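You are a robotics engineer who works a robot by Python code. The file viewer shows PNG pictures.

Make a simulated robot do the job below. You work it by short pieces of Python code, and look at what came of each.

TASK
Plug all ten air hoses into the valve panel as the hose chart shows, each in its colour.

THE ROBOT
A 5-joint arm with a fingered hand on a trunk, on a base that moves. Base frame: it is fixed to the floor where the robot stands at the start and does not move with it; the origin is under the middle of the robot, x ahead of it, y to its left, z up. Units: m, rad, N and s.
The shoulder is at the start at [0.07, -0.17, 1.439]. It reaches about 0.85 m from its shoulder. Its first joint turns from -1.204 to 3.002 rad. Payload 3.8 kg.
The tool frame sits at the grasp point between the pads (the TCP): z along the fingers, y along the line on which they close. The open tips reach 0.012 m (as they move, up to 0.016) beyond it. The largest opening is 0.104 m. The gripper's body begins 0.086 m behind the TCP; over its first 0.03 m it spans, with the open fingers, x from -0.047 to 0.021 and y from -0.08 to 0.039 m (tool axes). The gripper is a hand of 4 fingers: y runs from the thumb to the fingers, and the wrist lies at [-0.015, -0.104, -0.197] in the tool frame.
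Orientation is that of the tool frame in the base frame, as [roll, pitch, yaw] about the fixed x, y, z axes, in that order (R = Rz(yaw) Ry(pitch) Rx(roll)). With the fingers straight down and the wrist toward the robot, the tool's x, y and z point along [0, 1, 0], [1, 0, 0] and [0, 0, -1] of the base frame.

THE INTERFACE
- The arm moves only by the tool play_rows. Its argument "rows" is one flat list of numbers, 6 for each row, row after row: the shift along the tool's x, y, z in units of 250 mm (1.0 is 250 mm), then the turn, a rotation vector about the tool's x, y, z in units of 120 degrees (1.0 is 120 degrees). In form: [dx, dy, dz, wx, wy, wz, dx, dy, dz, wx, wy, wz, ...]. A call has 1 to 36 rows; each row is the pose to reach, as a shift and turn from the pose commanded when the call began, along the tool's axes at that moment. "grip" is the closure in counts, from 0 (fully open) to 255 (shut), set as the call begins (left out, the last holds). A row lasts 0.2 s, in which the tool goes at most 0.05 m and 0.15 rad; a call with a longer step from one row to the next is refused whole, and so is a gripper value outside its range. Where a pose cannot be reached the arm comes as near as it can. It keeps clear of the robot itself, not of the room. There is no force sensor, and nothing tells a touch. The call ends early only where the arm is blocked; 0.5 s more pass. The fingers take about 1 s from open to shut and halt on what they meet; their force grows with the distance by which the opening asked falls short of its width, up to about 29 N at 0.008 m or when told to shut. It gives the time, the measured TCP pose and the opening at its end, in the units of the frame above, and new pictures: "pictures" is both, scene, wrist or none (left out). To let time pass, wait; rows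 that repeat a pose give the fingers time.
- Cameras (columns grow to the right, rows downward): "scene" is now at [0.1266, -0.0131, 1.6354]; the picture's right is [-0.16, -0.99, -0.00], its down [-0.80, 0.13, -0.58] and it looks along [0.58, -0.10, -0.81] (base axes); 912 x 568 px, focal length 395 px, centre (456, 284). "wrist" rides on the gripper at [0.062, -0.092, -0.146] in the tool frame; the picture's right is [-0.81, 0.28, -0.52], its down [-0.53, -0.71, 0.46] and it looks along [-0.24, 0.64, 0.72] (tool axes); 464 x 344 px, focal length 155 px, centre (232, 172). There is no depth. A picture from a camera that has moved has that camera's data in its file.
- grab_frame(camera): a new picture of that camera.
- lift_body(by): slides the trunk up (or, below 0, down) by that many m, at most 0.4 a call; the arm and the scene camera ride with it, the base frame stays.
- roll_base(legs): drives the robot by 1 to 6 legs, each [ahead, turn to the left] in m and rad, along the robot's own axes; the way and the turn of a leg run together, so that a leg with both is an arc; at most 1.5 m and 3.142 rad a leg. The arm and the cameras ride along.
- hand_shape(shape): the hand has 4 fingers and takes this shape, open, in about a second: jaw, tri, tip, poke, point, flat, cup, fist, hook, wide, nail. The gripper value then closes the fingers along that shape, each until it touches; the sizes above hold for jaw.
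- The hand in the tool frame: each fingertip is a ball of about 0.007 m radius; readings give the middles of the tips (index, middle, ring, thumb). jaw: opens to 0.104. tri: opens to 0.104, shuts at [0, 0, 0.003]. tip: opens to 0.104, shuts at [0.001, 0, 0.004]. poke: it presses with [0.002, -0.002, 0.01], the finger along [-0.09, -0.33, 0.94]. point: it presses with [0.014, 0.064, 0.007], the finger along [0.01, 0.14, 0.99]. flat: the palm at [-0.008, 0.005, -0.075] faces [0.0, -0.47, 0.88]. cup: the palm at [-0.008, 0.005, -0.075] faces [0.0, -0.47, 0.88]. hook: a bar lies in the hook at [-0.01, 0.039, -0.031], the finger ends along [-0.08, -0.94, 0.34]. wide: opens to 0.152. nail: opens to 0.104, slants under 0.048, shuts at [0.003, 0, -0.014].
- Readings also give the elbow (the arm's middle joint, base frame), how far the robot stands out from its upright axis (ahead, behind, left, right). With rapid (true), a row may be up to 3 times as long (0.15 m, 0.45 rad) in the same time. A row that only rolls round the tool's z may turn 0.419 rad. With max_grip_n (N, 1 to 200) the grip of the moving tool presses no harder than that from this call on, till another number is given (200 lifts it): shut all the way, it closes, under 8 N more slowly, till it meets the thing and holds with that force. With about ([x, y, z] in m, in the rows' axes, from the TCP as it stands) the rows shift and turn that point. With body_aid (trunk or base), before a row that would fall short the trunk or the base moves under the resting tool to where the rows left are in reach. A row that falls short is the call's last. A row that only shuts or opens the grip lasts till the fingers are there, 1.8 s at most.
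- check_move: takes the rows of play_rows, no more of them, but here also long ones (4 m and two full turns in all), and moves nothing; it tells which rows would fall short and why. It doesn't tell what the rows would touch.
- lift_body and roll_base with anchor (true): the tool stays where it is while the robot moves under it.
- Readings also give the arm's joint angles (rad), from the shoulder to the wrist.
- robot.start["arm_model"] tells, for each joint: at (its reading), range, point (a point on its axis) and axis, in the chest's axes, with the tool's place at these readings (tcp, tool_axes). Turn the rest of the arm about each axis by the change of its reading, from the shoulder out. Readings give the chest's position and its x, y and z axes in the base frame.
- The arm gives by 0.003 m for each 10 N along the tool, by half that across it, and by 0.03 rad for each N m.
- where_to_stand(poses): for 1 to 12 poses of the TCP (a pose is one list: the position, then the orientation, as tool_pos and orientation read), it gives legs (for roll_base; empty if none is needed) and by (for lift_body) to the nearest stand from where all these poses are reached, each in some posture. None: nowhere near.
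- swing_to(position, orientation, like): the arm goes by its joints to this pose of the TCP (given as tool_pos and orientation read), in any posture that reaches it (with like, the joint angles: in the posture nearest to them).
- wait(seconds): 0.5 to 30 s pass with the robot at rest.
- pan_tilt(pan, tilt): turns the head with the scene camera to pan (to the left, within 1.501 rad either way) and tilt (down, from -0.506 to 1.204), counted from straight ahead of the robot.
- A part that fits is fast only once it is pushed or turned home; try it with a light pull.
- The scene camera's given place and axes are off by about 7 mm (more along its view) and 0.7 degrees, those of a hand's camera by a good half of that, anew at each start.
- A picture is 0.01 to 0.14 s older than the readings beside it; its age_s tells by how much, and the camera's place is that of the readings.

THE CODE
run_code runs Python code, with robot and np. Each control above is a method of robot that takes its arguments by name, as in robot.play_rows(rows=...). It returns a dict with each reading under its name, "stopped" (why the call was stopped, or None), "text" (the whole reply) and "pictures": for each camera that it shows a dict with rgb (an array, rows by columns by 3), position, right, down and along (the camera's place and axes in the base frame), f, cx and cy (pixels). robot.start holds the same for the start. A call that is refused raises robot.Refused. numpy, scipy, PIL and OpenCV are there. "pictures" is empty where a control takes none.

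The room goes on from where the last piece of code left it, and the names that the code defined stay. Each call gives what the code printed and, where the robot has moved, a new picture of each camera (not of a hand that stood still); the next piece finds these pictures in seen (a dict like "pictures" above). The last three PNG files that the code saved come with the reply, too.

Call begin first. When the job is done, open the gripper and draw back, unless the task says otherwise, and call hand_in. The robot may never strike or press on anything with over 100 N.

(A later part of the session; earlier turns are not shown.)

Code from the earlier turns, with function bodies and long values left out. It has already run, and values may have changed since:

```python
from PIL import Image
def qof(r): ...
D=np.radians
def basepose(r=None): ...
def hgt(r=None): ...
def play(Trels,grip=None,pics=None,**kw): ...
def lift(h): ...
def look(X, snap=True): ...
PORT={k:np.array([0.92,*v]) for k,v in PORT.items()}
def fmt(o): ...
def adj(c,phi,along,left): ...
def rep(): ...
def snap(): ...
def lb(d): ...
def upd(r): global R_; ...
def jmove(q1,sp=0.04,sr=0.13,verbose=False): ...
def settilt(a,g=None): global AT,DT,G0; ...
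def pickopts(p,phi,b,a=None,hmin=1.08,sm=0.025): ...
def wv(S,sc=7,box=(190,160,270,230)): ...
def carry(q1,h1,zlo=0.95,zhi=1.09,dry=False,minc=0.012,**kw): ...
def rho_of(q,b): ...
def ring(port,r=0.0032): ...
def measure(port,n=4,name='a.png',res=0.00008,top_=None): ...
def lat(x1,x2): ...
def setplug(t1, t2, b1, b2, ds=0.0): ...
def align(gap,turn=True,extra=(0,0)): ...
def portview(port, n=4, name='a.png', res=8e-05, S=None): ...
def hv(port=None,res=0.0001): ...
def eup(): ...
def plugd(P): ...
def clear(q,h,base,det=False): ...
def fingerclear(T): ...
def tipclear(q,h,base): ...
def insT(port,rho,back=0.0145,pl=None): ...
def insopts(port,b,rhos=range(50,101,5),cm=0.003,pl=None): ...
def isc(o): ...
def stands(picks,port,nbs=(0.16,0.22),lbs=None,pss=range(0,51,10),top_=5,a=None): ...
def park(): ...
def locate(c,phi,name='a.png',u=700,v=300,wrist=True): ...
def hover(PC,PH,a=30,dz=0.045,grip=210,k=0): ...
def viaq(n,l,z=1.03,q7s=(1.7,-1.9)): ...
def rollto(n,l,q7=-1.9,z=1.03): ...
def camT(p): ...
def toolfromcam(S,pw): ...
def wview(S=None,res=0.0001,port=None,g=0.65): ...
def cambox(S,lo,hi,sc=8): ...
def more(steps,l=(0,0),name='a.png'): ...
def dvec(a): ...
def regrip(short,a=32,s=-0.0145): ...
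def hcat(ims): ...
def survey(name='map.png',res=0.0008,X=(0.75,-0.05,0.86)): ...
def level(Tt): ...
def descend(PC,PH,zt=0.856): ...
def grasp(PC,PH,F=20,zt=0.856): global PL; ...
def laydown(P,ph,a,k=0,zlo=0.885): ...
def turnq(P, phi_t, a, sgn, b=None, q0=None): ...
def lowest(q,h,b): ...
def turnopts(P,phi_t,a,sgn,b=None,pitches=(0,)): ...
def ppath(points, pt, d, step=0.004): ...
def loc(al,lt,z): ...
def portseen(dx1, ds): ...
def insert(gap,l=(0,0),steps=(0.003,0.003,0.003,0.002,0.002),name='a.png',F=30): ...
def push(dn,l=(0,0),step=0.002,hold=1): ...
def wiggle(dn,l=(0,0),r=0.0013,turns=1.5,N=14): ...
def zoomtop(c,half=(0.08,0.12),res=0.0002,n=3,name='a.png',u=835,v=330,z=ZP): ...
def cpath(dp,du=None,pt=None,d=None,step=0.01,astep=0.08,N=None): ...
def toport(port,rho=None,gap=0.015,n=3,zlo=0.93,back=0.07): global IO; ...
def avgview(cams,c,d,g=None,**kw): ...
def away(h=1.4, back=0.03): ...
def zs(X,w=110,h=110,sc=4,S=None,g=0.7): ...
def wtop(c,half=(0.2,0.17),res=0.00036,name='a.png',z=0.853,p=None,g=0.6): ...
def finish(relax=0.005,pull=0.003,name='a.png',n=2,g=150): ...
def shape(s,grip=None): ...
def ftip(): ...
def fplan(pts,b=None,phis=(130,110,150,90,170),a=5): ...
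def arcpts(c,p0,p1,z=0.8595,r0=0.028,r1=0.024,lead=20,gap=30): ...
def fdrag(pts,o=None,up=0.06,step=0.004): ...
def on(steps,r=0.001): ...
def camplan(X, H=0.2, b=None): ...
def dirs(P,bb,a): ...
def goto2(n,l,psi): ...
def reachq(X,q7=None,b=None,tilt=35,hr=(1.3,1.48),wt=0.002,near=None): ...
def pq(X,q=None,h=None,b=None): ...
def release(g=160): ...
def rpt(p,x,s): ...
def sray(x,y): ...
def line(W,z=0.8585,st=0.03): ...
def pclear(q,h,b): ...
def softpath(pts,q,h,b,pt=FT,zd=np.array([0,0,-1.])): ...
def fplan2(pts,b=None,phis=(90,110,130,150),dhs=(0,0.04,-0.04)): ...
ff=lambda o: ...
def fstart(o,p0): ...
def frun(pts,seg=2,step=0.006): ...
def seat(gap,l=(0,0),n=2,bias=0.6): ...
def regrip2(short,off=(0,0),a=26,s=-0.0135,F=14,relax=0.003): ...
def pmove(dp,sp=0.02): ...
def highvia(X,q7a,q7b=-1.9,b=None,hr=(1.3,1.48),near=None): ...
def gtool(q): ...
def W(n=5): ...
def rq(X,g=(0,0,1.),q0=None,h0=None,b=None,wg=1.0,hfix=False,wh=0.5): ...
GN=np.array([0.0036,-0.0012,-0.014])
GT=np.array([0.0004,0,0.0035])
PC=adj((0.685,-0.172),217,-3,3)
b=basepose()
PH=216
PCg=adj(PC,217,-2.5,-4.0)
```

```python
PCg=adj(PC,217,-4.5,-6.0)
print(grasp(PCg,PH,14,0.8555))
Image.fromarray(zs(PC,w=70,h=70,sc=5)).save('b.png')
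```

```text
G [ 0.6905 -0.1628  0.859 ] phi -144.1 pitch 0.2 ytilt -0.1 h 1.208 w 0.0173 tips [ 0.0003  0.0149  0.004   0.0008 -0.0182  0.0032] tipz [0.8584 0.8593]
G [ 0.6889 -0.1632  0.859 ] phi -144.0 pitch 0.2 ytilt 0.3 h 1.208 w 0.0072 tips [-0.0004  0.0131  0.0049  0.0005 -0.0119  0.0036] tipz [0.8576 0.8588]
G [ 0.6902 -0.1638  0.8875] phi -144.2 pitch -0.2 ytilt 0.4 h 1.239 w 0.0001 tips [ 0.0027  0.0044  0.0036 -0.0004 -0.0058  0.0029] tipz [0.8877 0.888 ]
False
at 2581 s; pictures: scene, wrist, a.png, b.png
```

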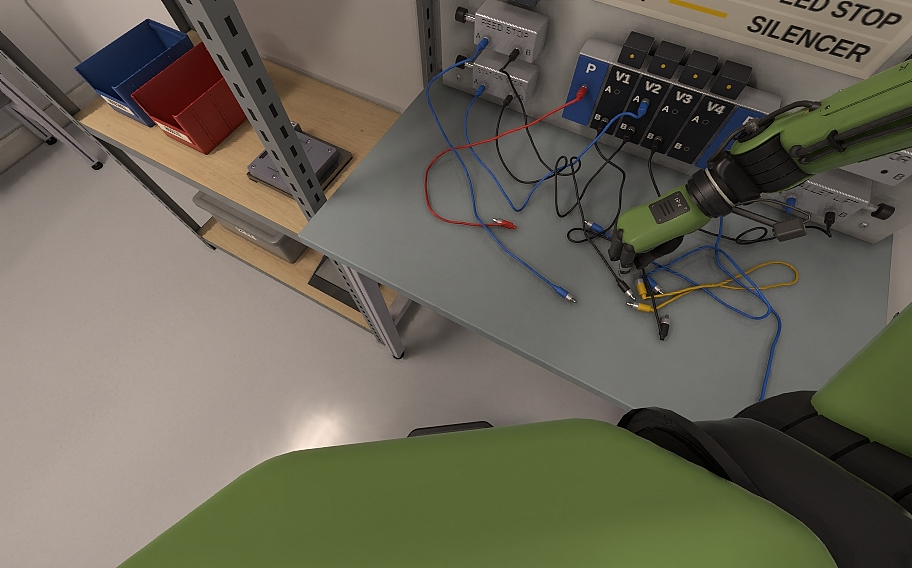

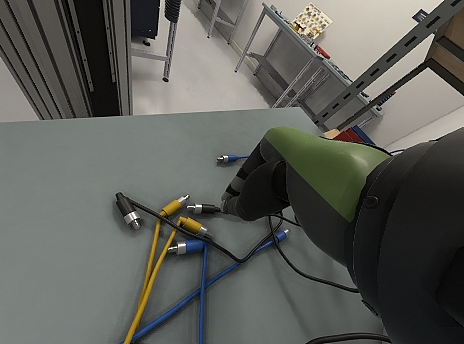

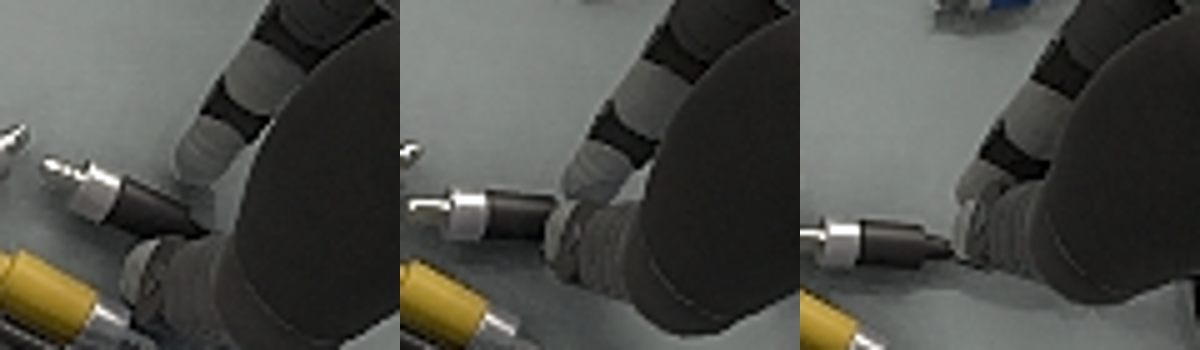

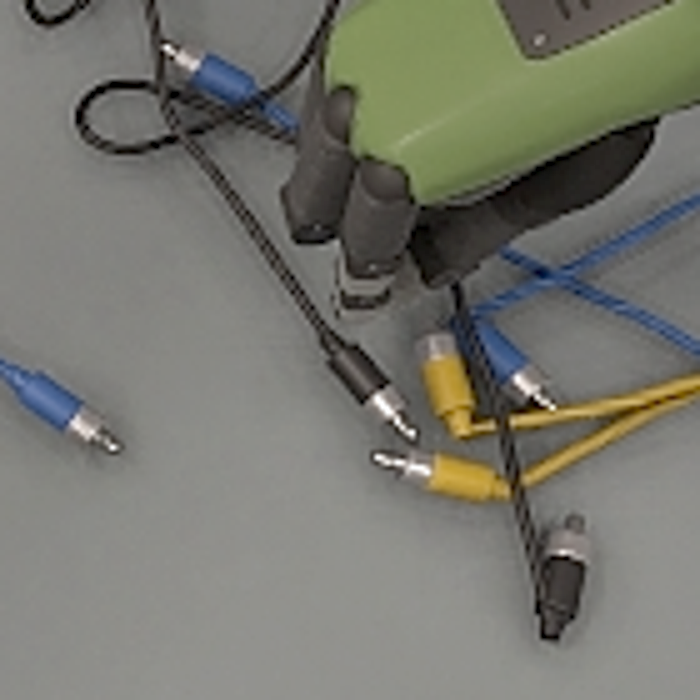

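```python
play([np.eye(4)],grip=210);lb(0.01)
locate(adj(PC,217,2,-2),230,u=620,v=300)
```

```text
at 2584 s; pictures: scene, wrist, a.png
```

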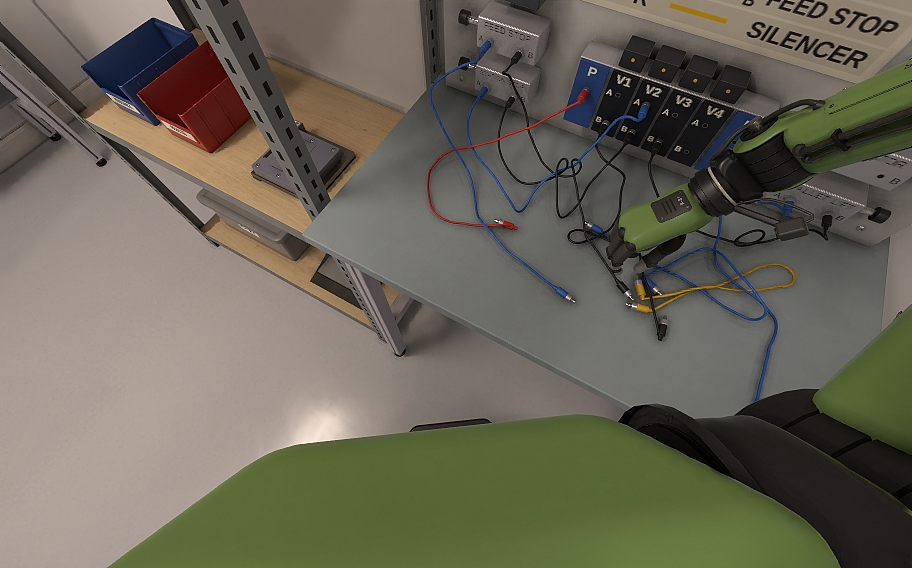

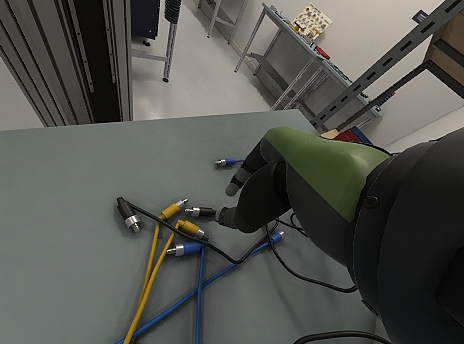

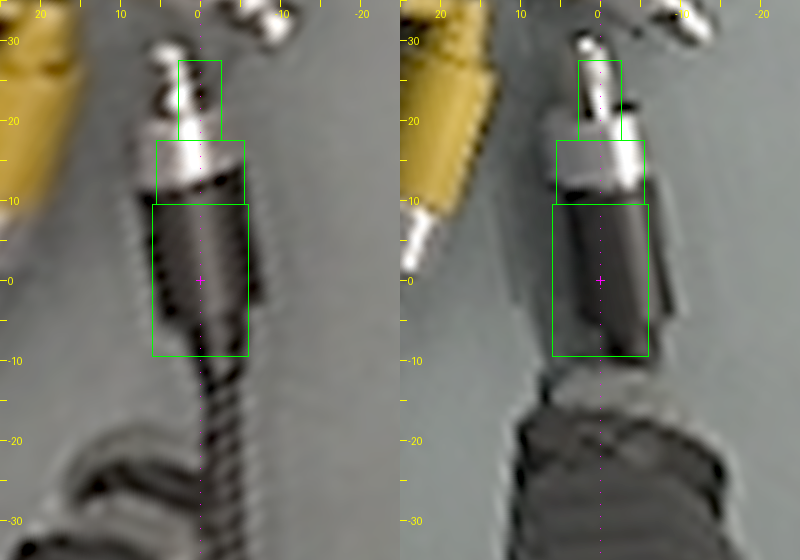

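```python
PC=adj(adj(PC,217,2,-2),230,3.3,-1.3);settilt(0,GT)
ok=[ph for ph in range(215,241,3) if pickopts(PC+[0,0,0.002],D(ph),basepose())];print(ok);PH=ok[-1]
PCg=adj(PC,238,1.5,-1.5);hover(PCg,PH,0,dz=0.03)
print(grasp(PCg,PH,12,0.8555))
Image.fromarray(zs(PC,w=70,h=70,sc=5)).save('b.png')
```

```text
[215, 218, 221, 224, 227, 230]
q=[-1.07  2.3   1.8   0.66  0.64] h=1.235 c=0.069 m=0.085 s=0.11
G [ 0.6812 -0.1723  0.858 ] phi -130.0 pitch 0.3 ytilt -0.4 h 1.232 w 0.0191 tips [ 0.0004  0.0151  0.0032  0.0018 -0.0186  0.003 ] tipz [0.8582 0.8586]
G [ 0.6802 -0.1719  0.8595] phi -130.0 pitch 0.1 ytilt 0.4 h 1.233 w 0.0036 tips [ 0.0003  0.0122  0.0044  0.0005 -0.0117  0.0036] tipz [0.8587 0.8593]
G [ 0.6802 -0.1751  0.8865] phi -130.1 pitch 0.2 ytilt 0.1 h 1.264 w 0.0023 tips [ 0.0016  0.0097  0.0045 -0.0001 -0.0105  0.0033] tipz [0.8855 0.8867]
True
at 2594 s; pictures: scene, wrist, a.png, b.png
```

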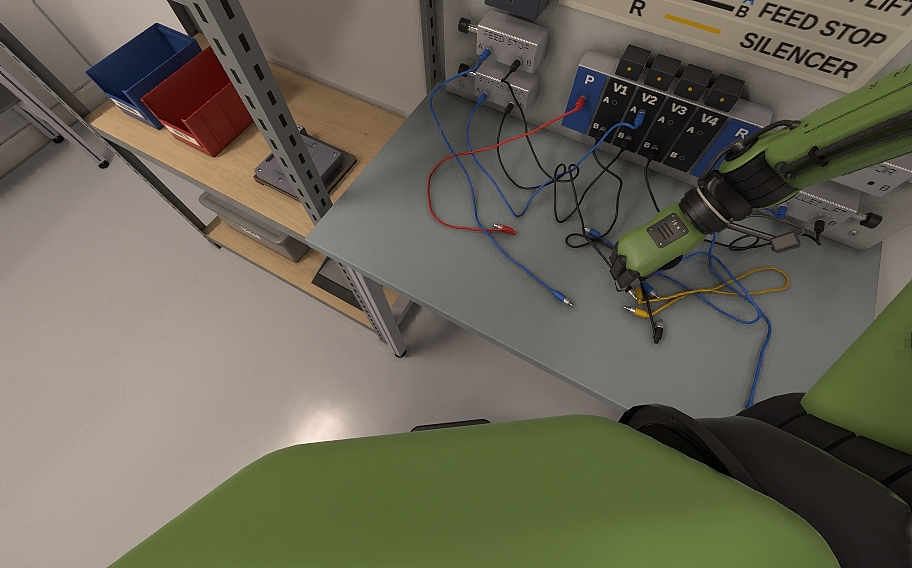

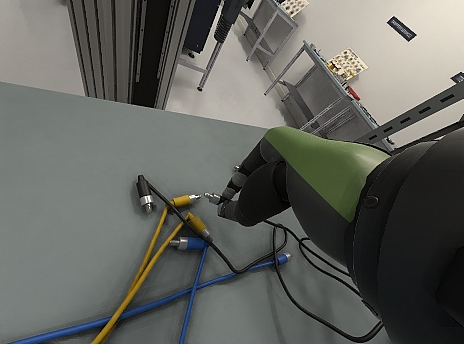

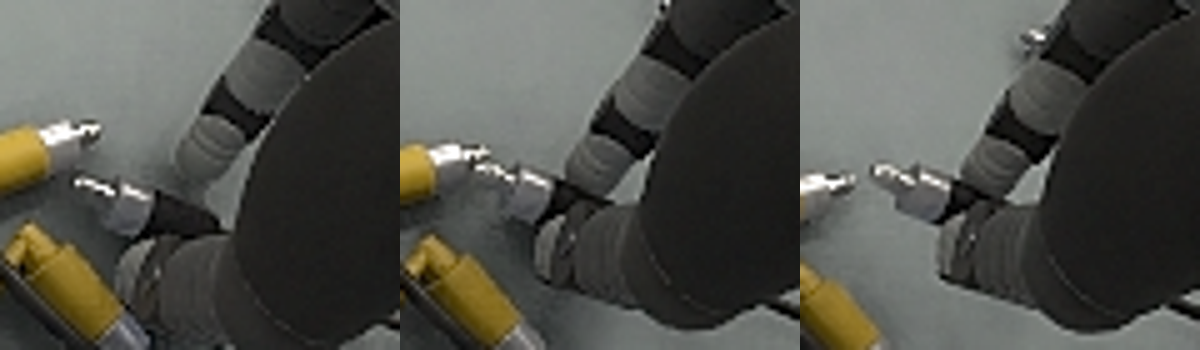

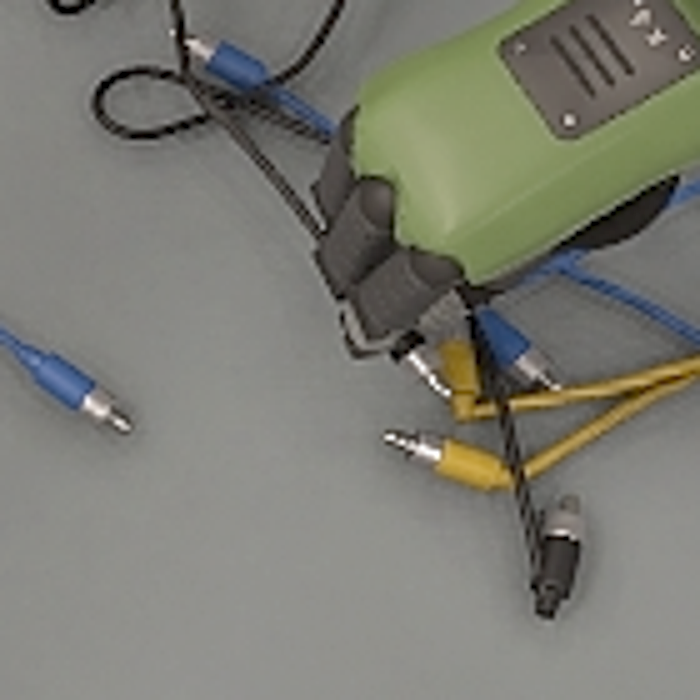

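```python
laydown((0.678,-0.08),170,0,zlo=0.88);lb(0.03)
shape('nail',210);settilt(30,GN);print(dirs((0.678,-0.08),basepose(),30))
locate((0.678,-0.08),170,u=620,v=300)
Image.fromarray(zs((0.7,-0.08,0.86),w=80,h=80,sc=5)).save('b.png')
```

```text
G [ 0.6759 -0.0778  0.8592] phi 170.2 pitch -0.4 ytilt 0.3 h 1.136 w 0.0020 tips [ 0.0026  0.0097  0.0048  0.0008 -0.01    0.0023] tipz [0.8579 0.8603]
[80, 120, 130, 140, 150]
at 2608 s; pictures: scene, wrist, a.png, b.png
```

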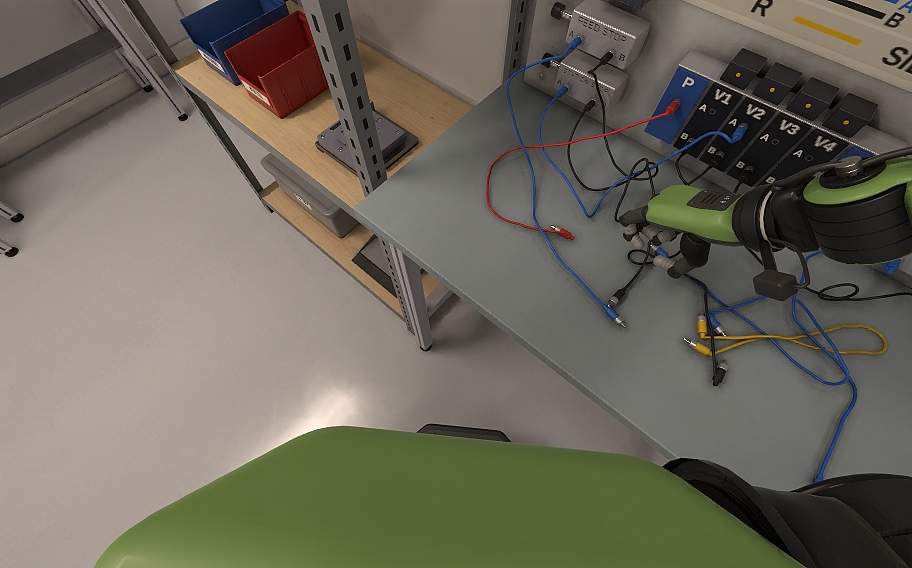

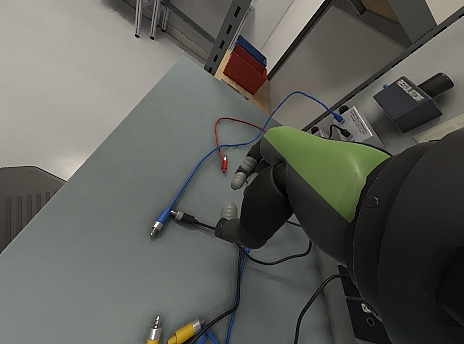

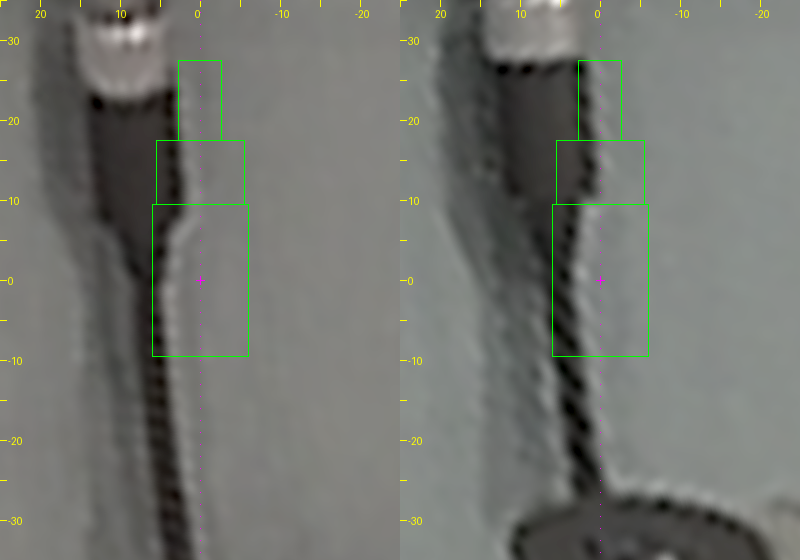

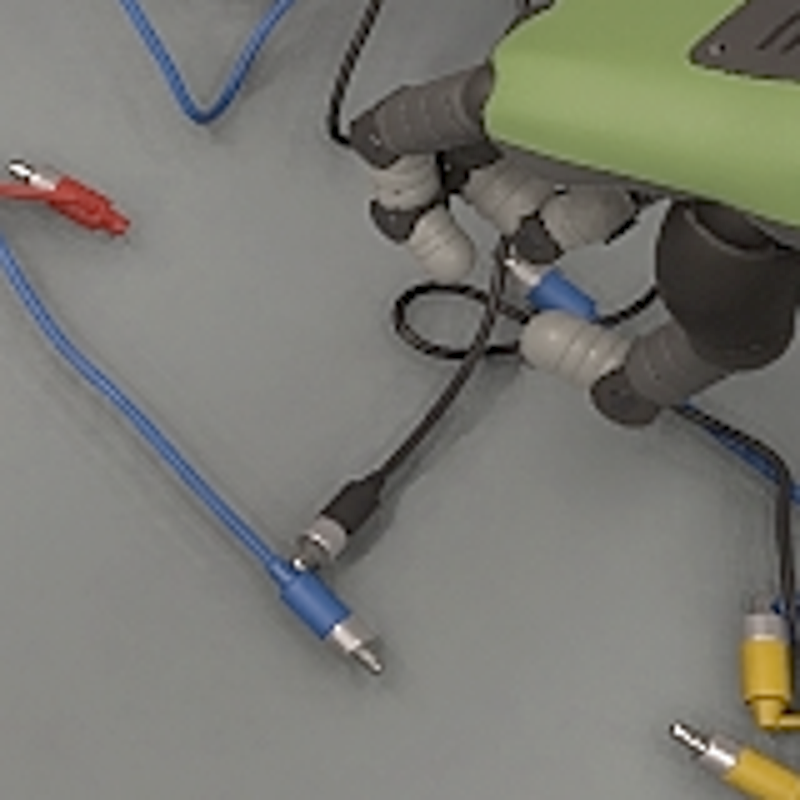

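```python
PC=adj((0.678,-0.08),170,17,7);PH=174;b=basepose()
for ps_ in (38,41,44):
    bb=(b[0],b[1],D(ps_));o=pickopts(PC+[0,0,0.002],D(PH),bb);I=insopts('V4B',bb,range(70,96,5));print(ps_,fmt(o[0]) if o else None,[(x['rho'],round(x['vis'],1)) for x in I])
lb(0.08);goto2(b[0],b[1],42)
hover(PC,PH,30,dz=0.04);rep();locate(PC,PH,u=620,v=300)
```

```text
38 q=[-0.7   2.13  2.    0.57  1.88] h=1.098 c=0.044 m=0.433 s=0.084 [(70, -2.7), (75, 2.8), (80, 8.6), (85, 11.0), (90, 11.3), (95, 11.5)]
41 q=[-0.8   2.04  1.96  0.52  1.79] h=1.144 c=0.044 m=0.347 s=0.105 [(70, -0.3), (75, 5.9), (80, 9.5), (85, 9.7), (90, 9.9)]
44 q=[-0.88  1.96  1.92  0.49  1.72] h=1.178 c=0.044 m=0.272 s=0.113 [(70, 3.7), (75, 8.2), (80, 8.4), (85, 8.5), (90, 8.7)]
t=2611 base n 0.219 l -0.136 psi 41.8 h 1.298 q [-0.677  2.267  2.297 -0.14   1.682] tcp [ 0.667  -0.0276  1.0227] w 0.0194 out [0.462, 0.272, 0.309, 0.511]
q=[-0.83  2.02  1.95  0.51  1.77] h=1.153 c=0.044 m=0.326 s=0.108
G [ 0.6583 -0.0832  0.8974] phi 173.8 pitch 0.1 ytilt -0.0 h 1.193 w 0.0194 tips [ 0.0024  0.0179 -0.0142  0.0017 -0.0174 -0.0154] tipz [0.897  0.8977]
at 2616 s; pictures: scene, wrist, a.png
```

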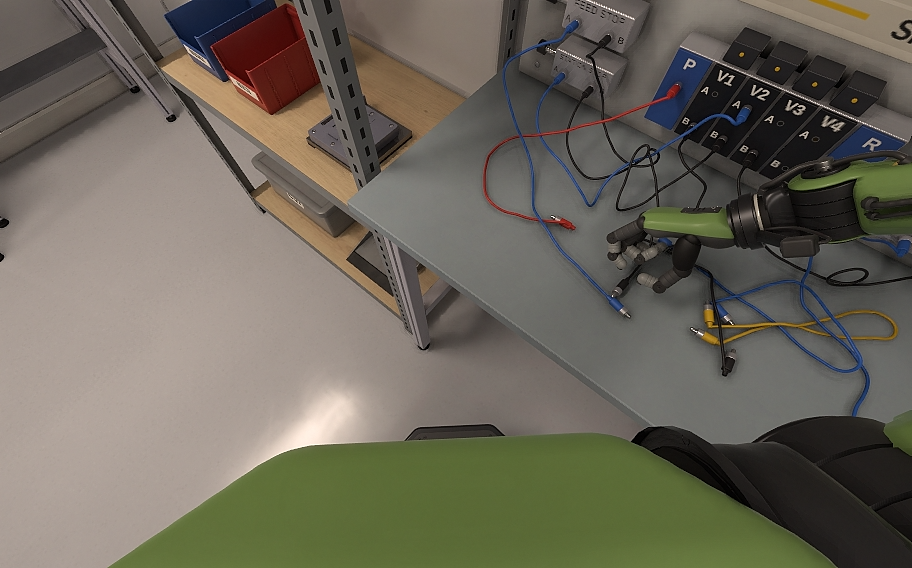

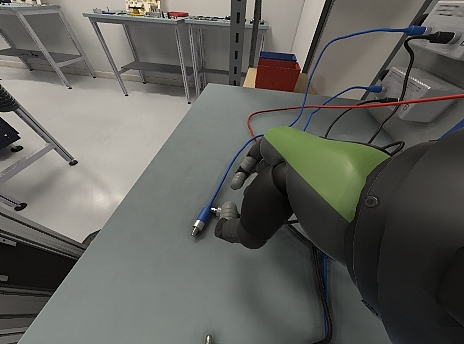

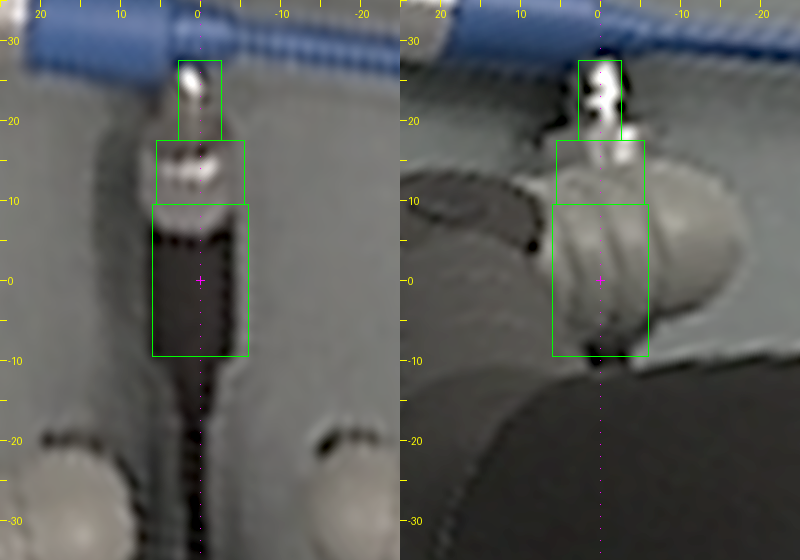

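```python
PC=adj(PC,PH,-0.8,0.3);print(grasp(PC,PH,20,0.8555));Image.open('a.png').save('b.png')
lift(hgt()+0.05)
q,h=viaq(0.74,-0.12,0.985,(qof(R_)[4],-1.9));q[4]=qof(R_)[4]
print(carry(q,h,zlo=0.925,zhi=1.02,sp=0.03,sr=0.11));rep();look((0.76,-0.1,0.92));j0=zs((0.76,-0.08,0.93),w=90,h=90,sc=3)
q[4]=-1.9;print(jmove(q,sp=0.03,sr=0.13));rep()
hcat([j0,zs((0.76,-0.08,0.93),w=90,h=90,sc=3),wv(snap(),5)]).save('a.png')
```

```text
G [ 0.6613 -0.0836  0.8582] phi 174.3 pitch 0.1 ytilt -0.0 h 1.150 w 0.0198 tips [ 0.003   0.0157 -0.0152  0.0046 -0.0163 -0.0167] tipz [0.8589 0.8611]
G [ 0.6609 -0.0826  0.8572] phi 174.4 pitch -0.1 ytilt 0.1 h 1.150 w 0.0106 tips [ 0.0035  0.0114 -0.014   0.0043 -0.0128 -0.0146] tipz [0.8572 0.8581]
G [ 0.66   -0.0855  0.8857] phi 174.2 pitch -0.1 ytilt 0.0 h 1.185 w 0.0071 tips [ 0.004   0.0087 -0.0137  0.003  -0.0117 -0.0147] tipz [0.8857 0.886 ]
True
via [-1.05  2.1   2.   -0.1   0.  ] h 1.37 [ 0.7394 -0.1203  0.985 ] tilt 26
True
G [ 0.7041 -0.1287  0.9792] phi 163.7 pitch -22.5 ytilt -12.2 h 1.374 w 0.0069 tips [ 0.004   0.0087 -0.0137  0.0022 -0.0119 -0.0151] tipz [0.9768 0.9823]
True
G [ 0.747  -0.0862  1.0024] phi 30.7 pitch -8.7 ytilt -61.4 h 1.373 w 0.0069 tips [ 0.004   0.0087 -0.0137  0.0033 -0.0121 -0.015 ] tipz [0.9936 1.0124]
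at 2636 s; pictures: scene, wrist, b.png, a.png
```

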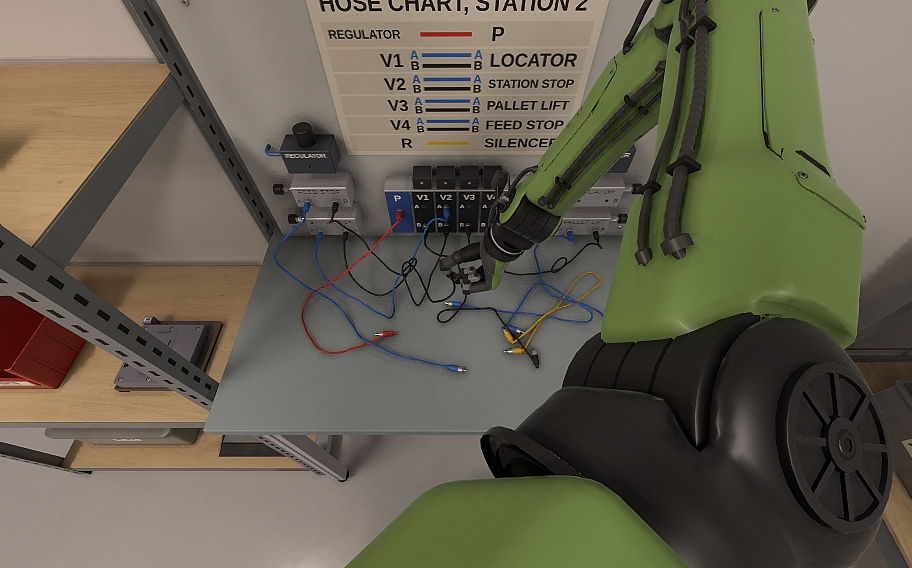

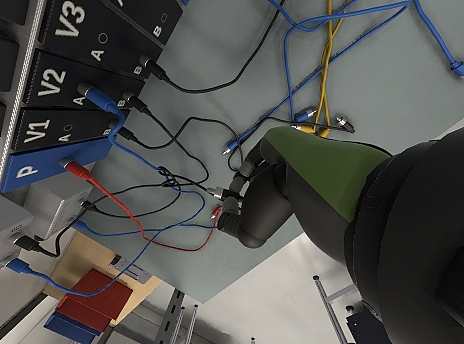

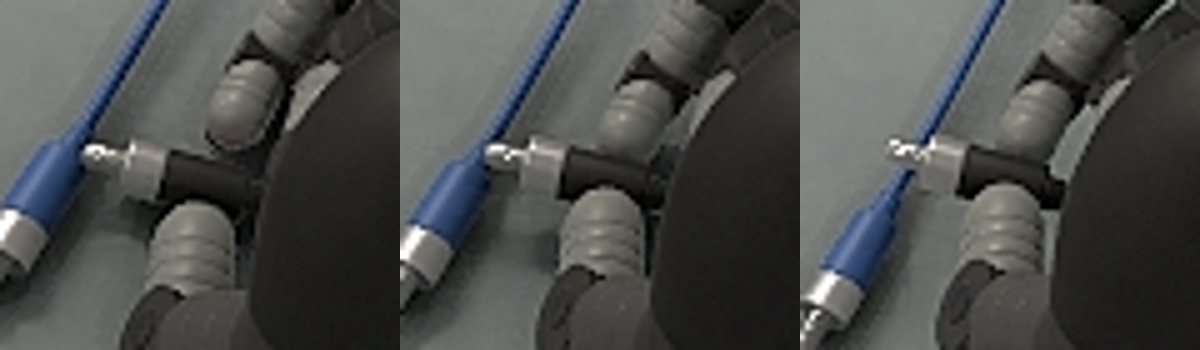

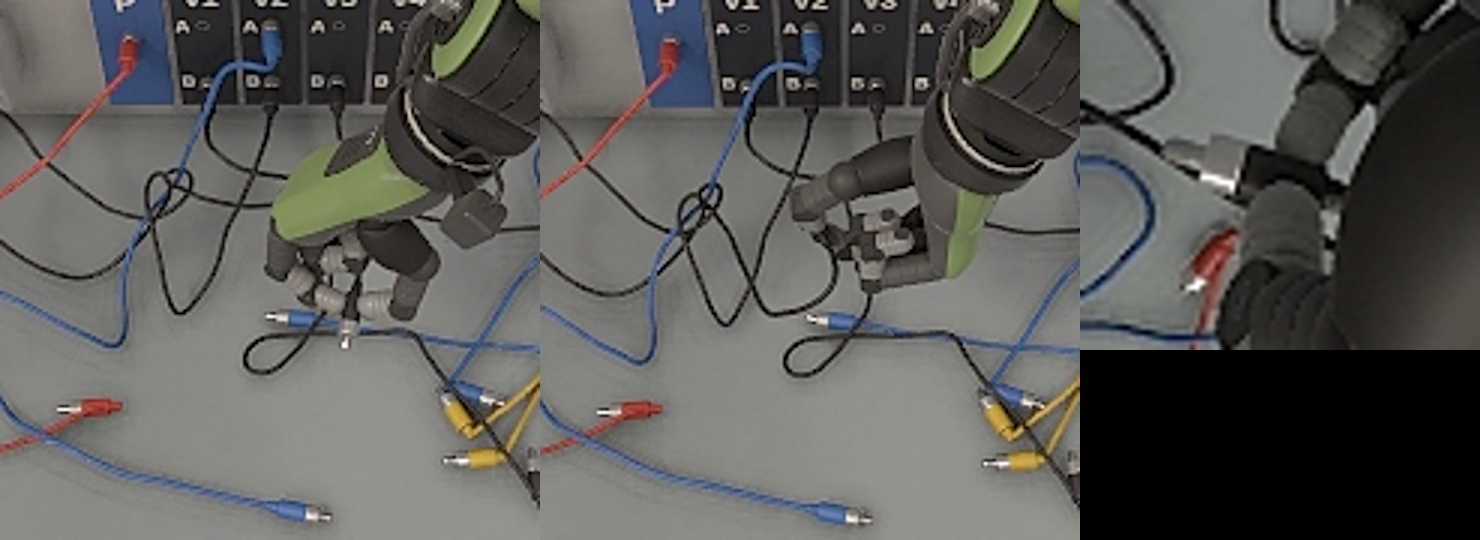

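```python
im=toport('V4B',76,gap=0.012,zlo=0.94)
```

```text
rho=75 q=[-0.86  1.77  1.62  0.15 -1.77] h=1.276 c=0.017 fc=0.034 vis=7.133 m=0.29 s=0.107
rho 83
tip gap 11.3 mm; port at x1 -1.9 x2 0.7; dir [ 1.      0.0018 -0.0039] e [-0.6136 -0.7896] [-0.9739  0.227 ] reg shift [-0.4 -0.4 -0.1] w 0.0063
at 2646 s; pictures: scene, wrist, a.png
```

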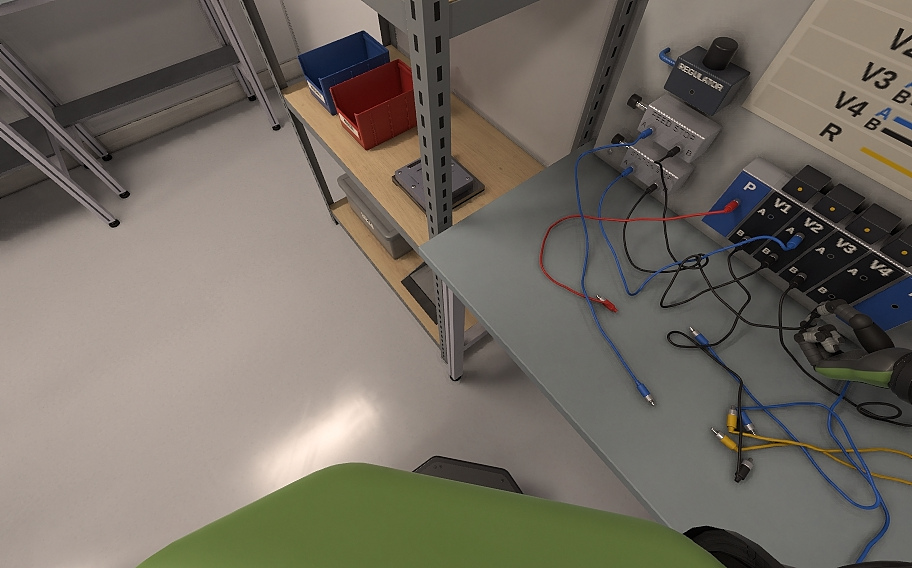

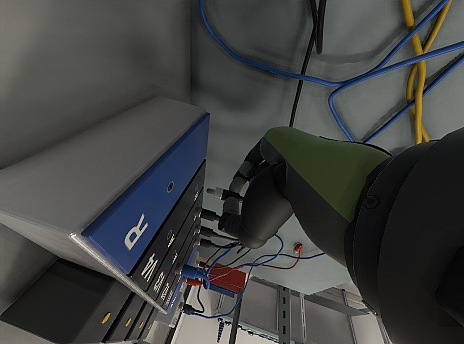

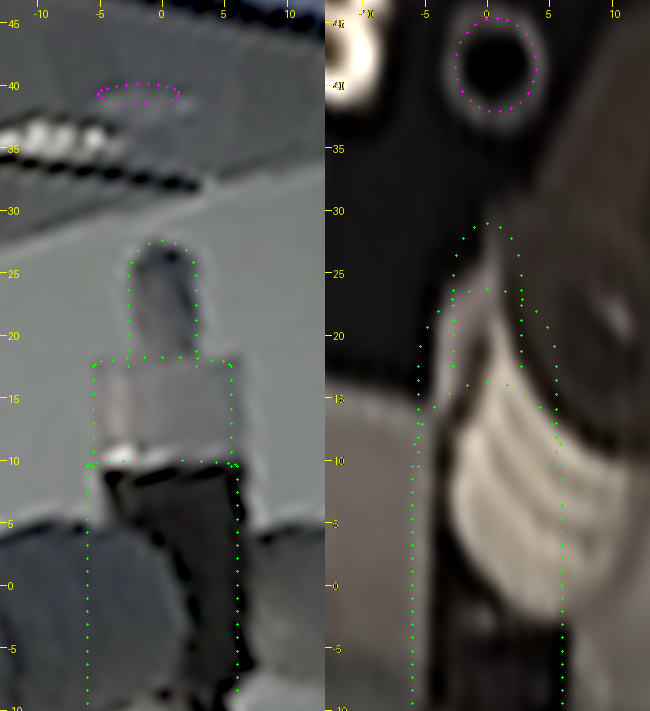

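```python
setplug(0.0,1.4,1.0,1.0,-0.3);portseen(0.3,-0.6);align(0.003);print('rho',rho_of(qof(R_),basepose()),clear(qof(R_),hgt(),basepose(),True));im=measure('V4B',3)
```

```text
plug in hand [ 0.0038 -0.0016 -0.012 ] a 23.3 b -3.8
move [8.  1.  1.1]
rho 80.78293305726515 (0.016, 'sil', 1)
tip gap 3.0 mm; port at x1 0.4 x2 0.9; dir [ 1.     -0.0006 -0.0009] e [-0.6512 -0.7589] [-0.9748  0.2232] reg shift [ 0.7  1.  -0.7] w 0.0063
at 2650 s; pictures: scene, wrist, a.png
```

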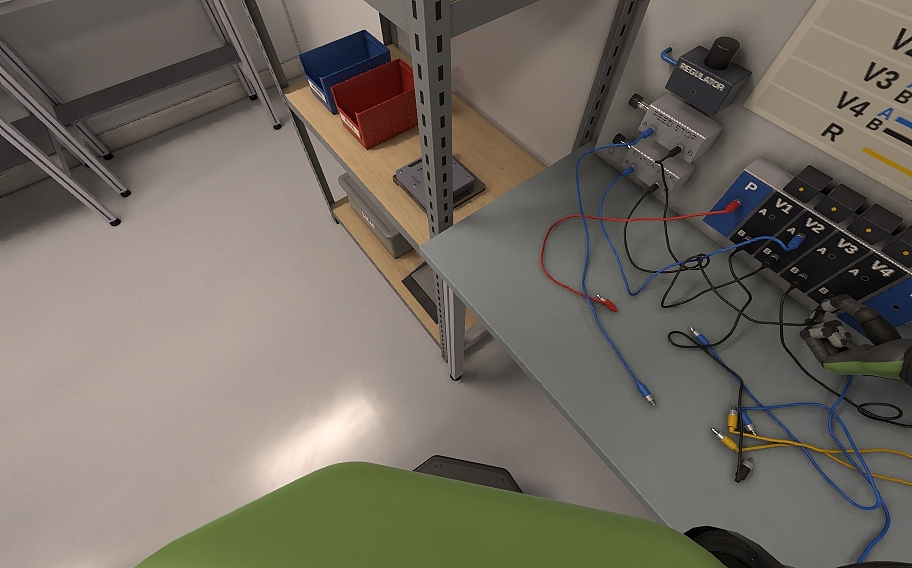

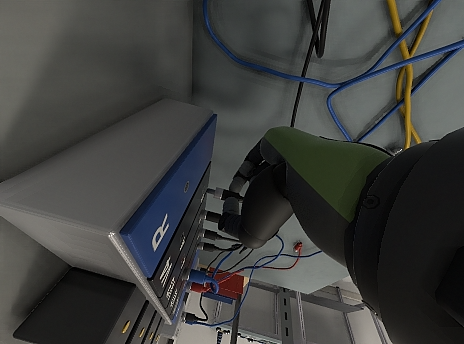

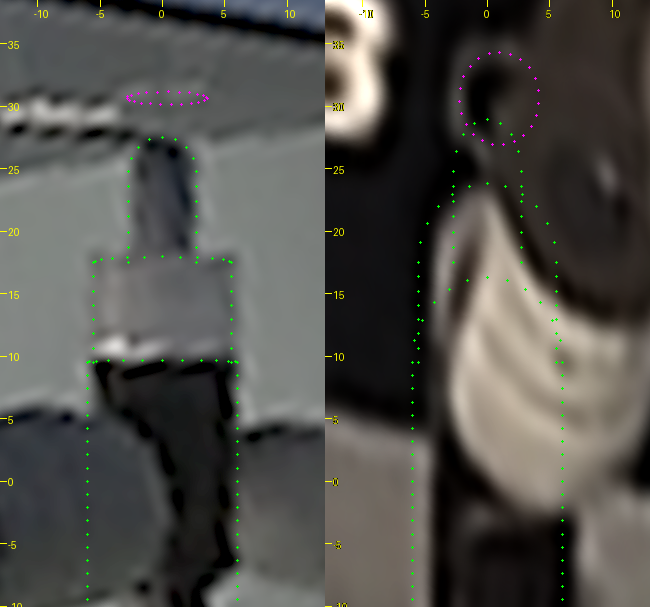

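```python
seat(0.0033,(0.1,-0.4),3)
```

```text
push 3.8 -> tip [ 1.  -1.5  0.1] w 0.0063
wiggle 3.5 -> tip [ 3.8 -0.2 -1.2] w 0.0061
wiggle 3.0 -> tip [3.6 0.5 0.7] w 0.0061
wiggle 3.0 -> tip [6.8 0.7 1.1] w 0.006
(0.0121, 'sil', 1) rho 76
at 2663 s; pictures: scene, wrist, a.png
```

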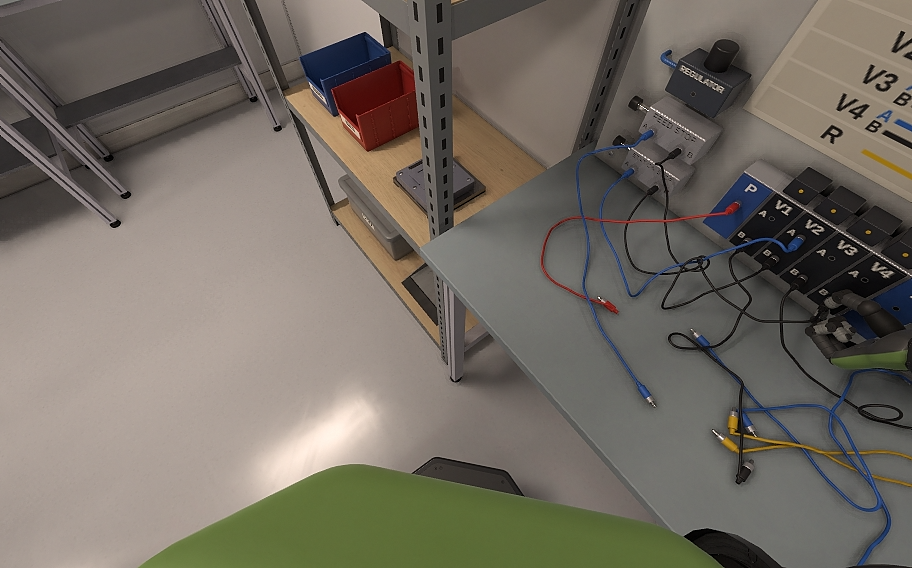

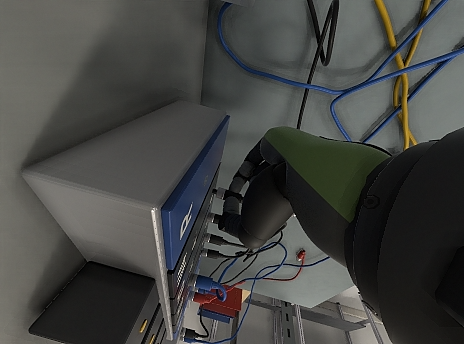

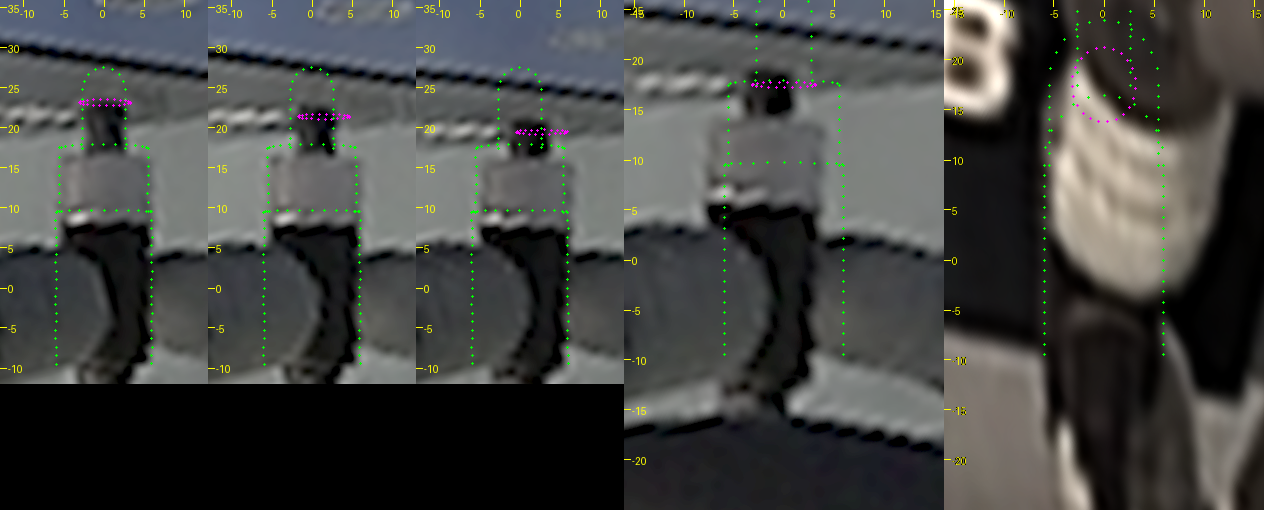

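```python
on([(3,(1.0,0)),(3,(0,0.3)),(2.5,(0,0))])
```

```text
wiggle 3.0 -> tip [ 7.9  0.7 -0.3] w 0.0058
wiggle 3.0 -> tip [ 9.  -0.3 -0.1] w 0.0057
wiggle 2.5 -> tip [13.  -0.6 -0.4] w 0.0059
(0.0159, 'sil', 1) rho 73
at 2676 s; pictures: scene, wrist, a.png
```

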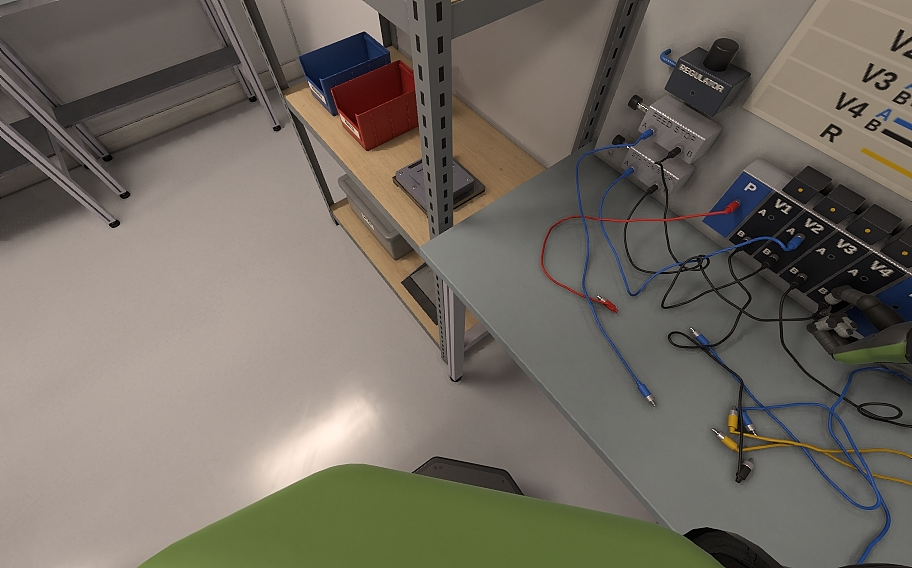

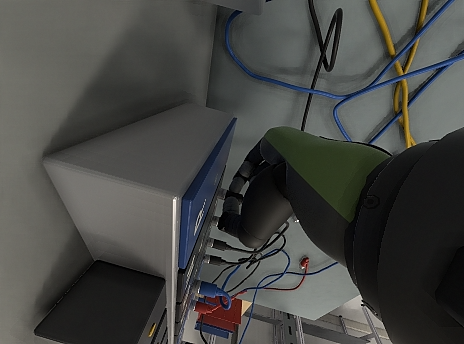

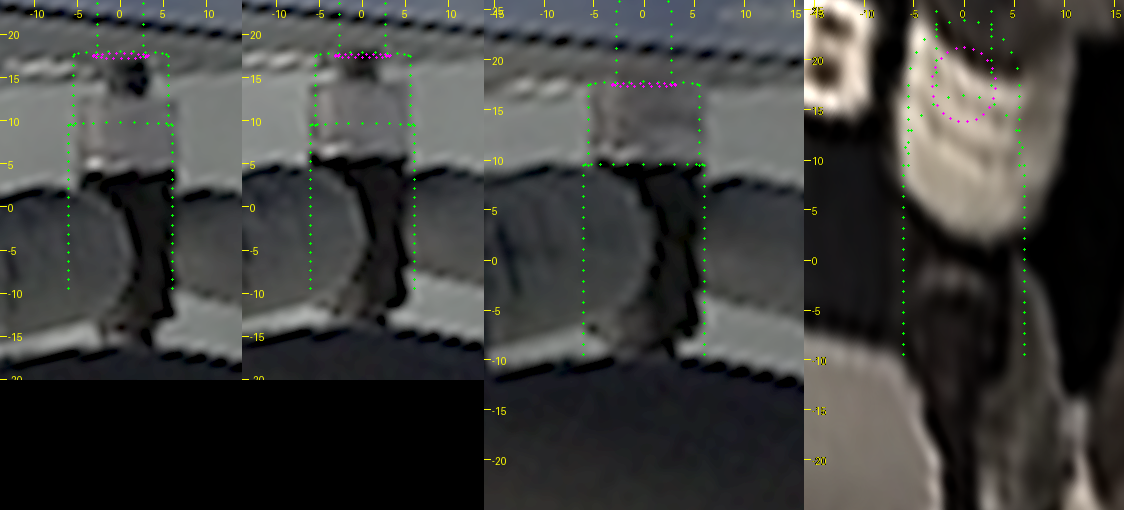

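```python
on([(2,(0.5,0.7))])
Image.fromarray(zs(PORT['V4B']-[0.05,0,0.01],w=55,h=55,sc=7,g=0.55)).save('b.png')
```

```text
wiggle 2.0 -> tip [14.4 -0.7  1.4] w 0.006
(0.0164, 'valve', 7) rho 73
at 2682 s; pictures: scene, wrist, a.png, b.png
```

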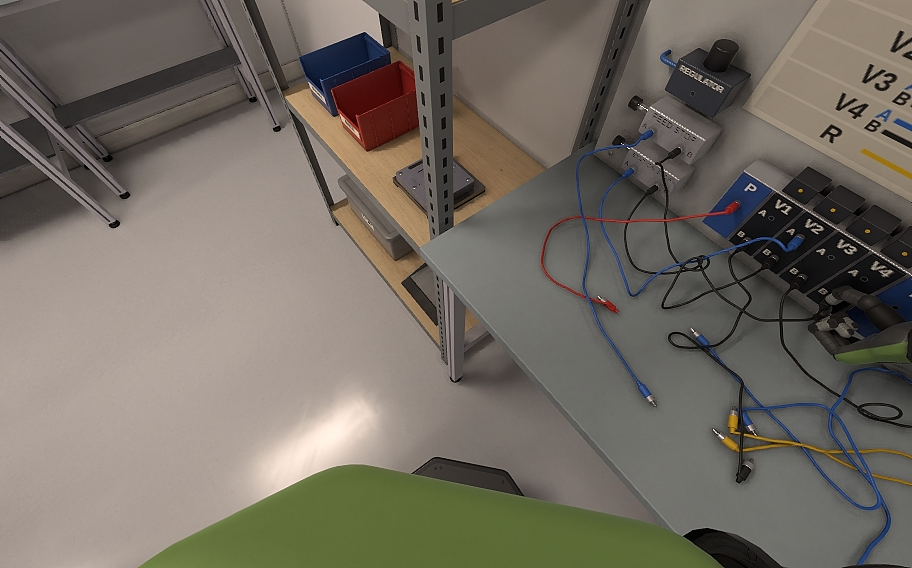

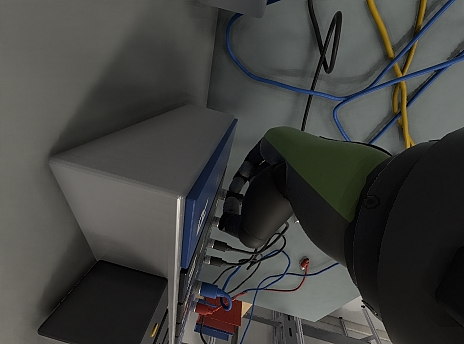

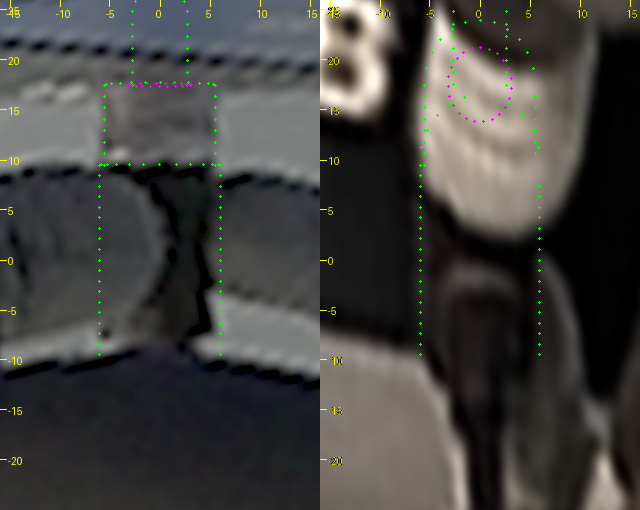

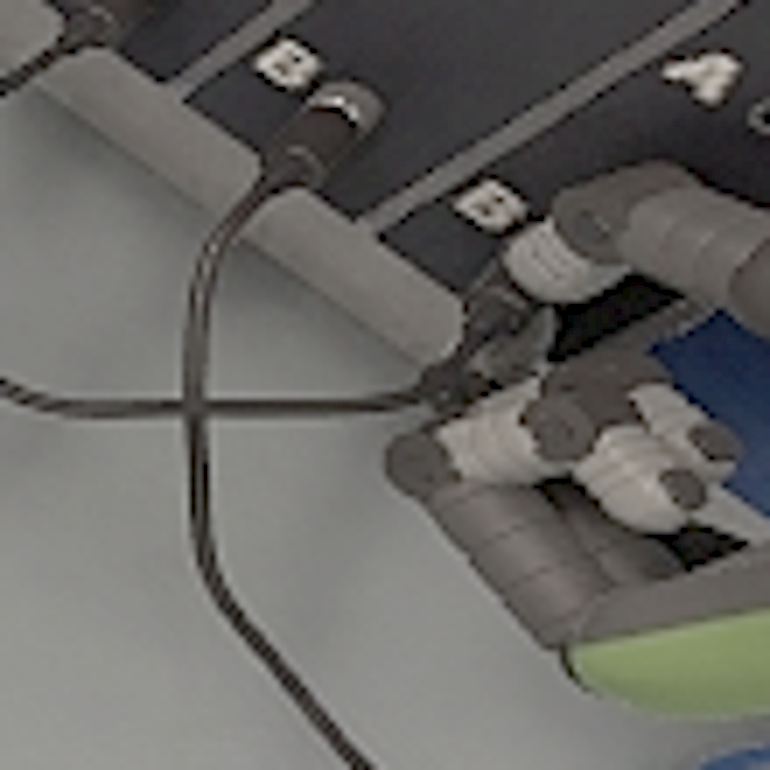

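```python
finish(0.005,g=165)
Image.fromarray(zs(PORT['V4B']-[0.05,0,0],w=70,h=70,sc=5,g=0.6)).save('b.png')
```

```text
push -5.0 -> tip [14.  -1.3  1.3] w 0.005
push -3.0 -> tip [12.3 -0.1  0.6] w 0.0051
push -1.0 -> tip [11.9 -0.3  1. ] w 0.0052
push 2.1 -> tip [12.  -2.2  0.4] w 0.0051
base retreat
at 2692 s; pictures: scene, wrist, a.png, b.png
```

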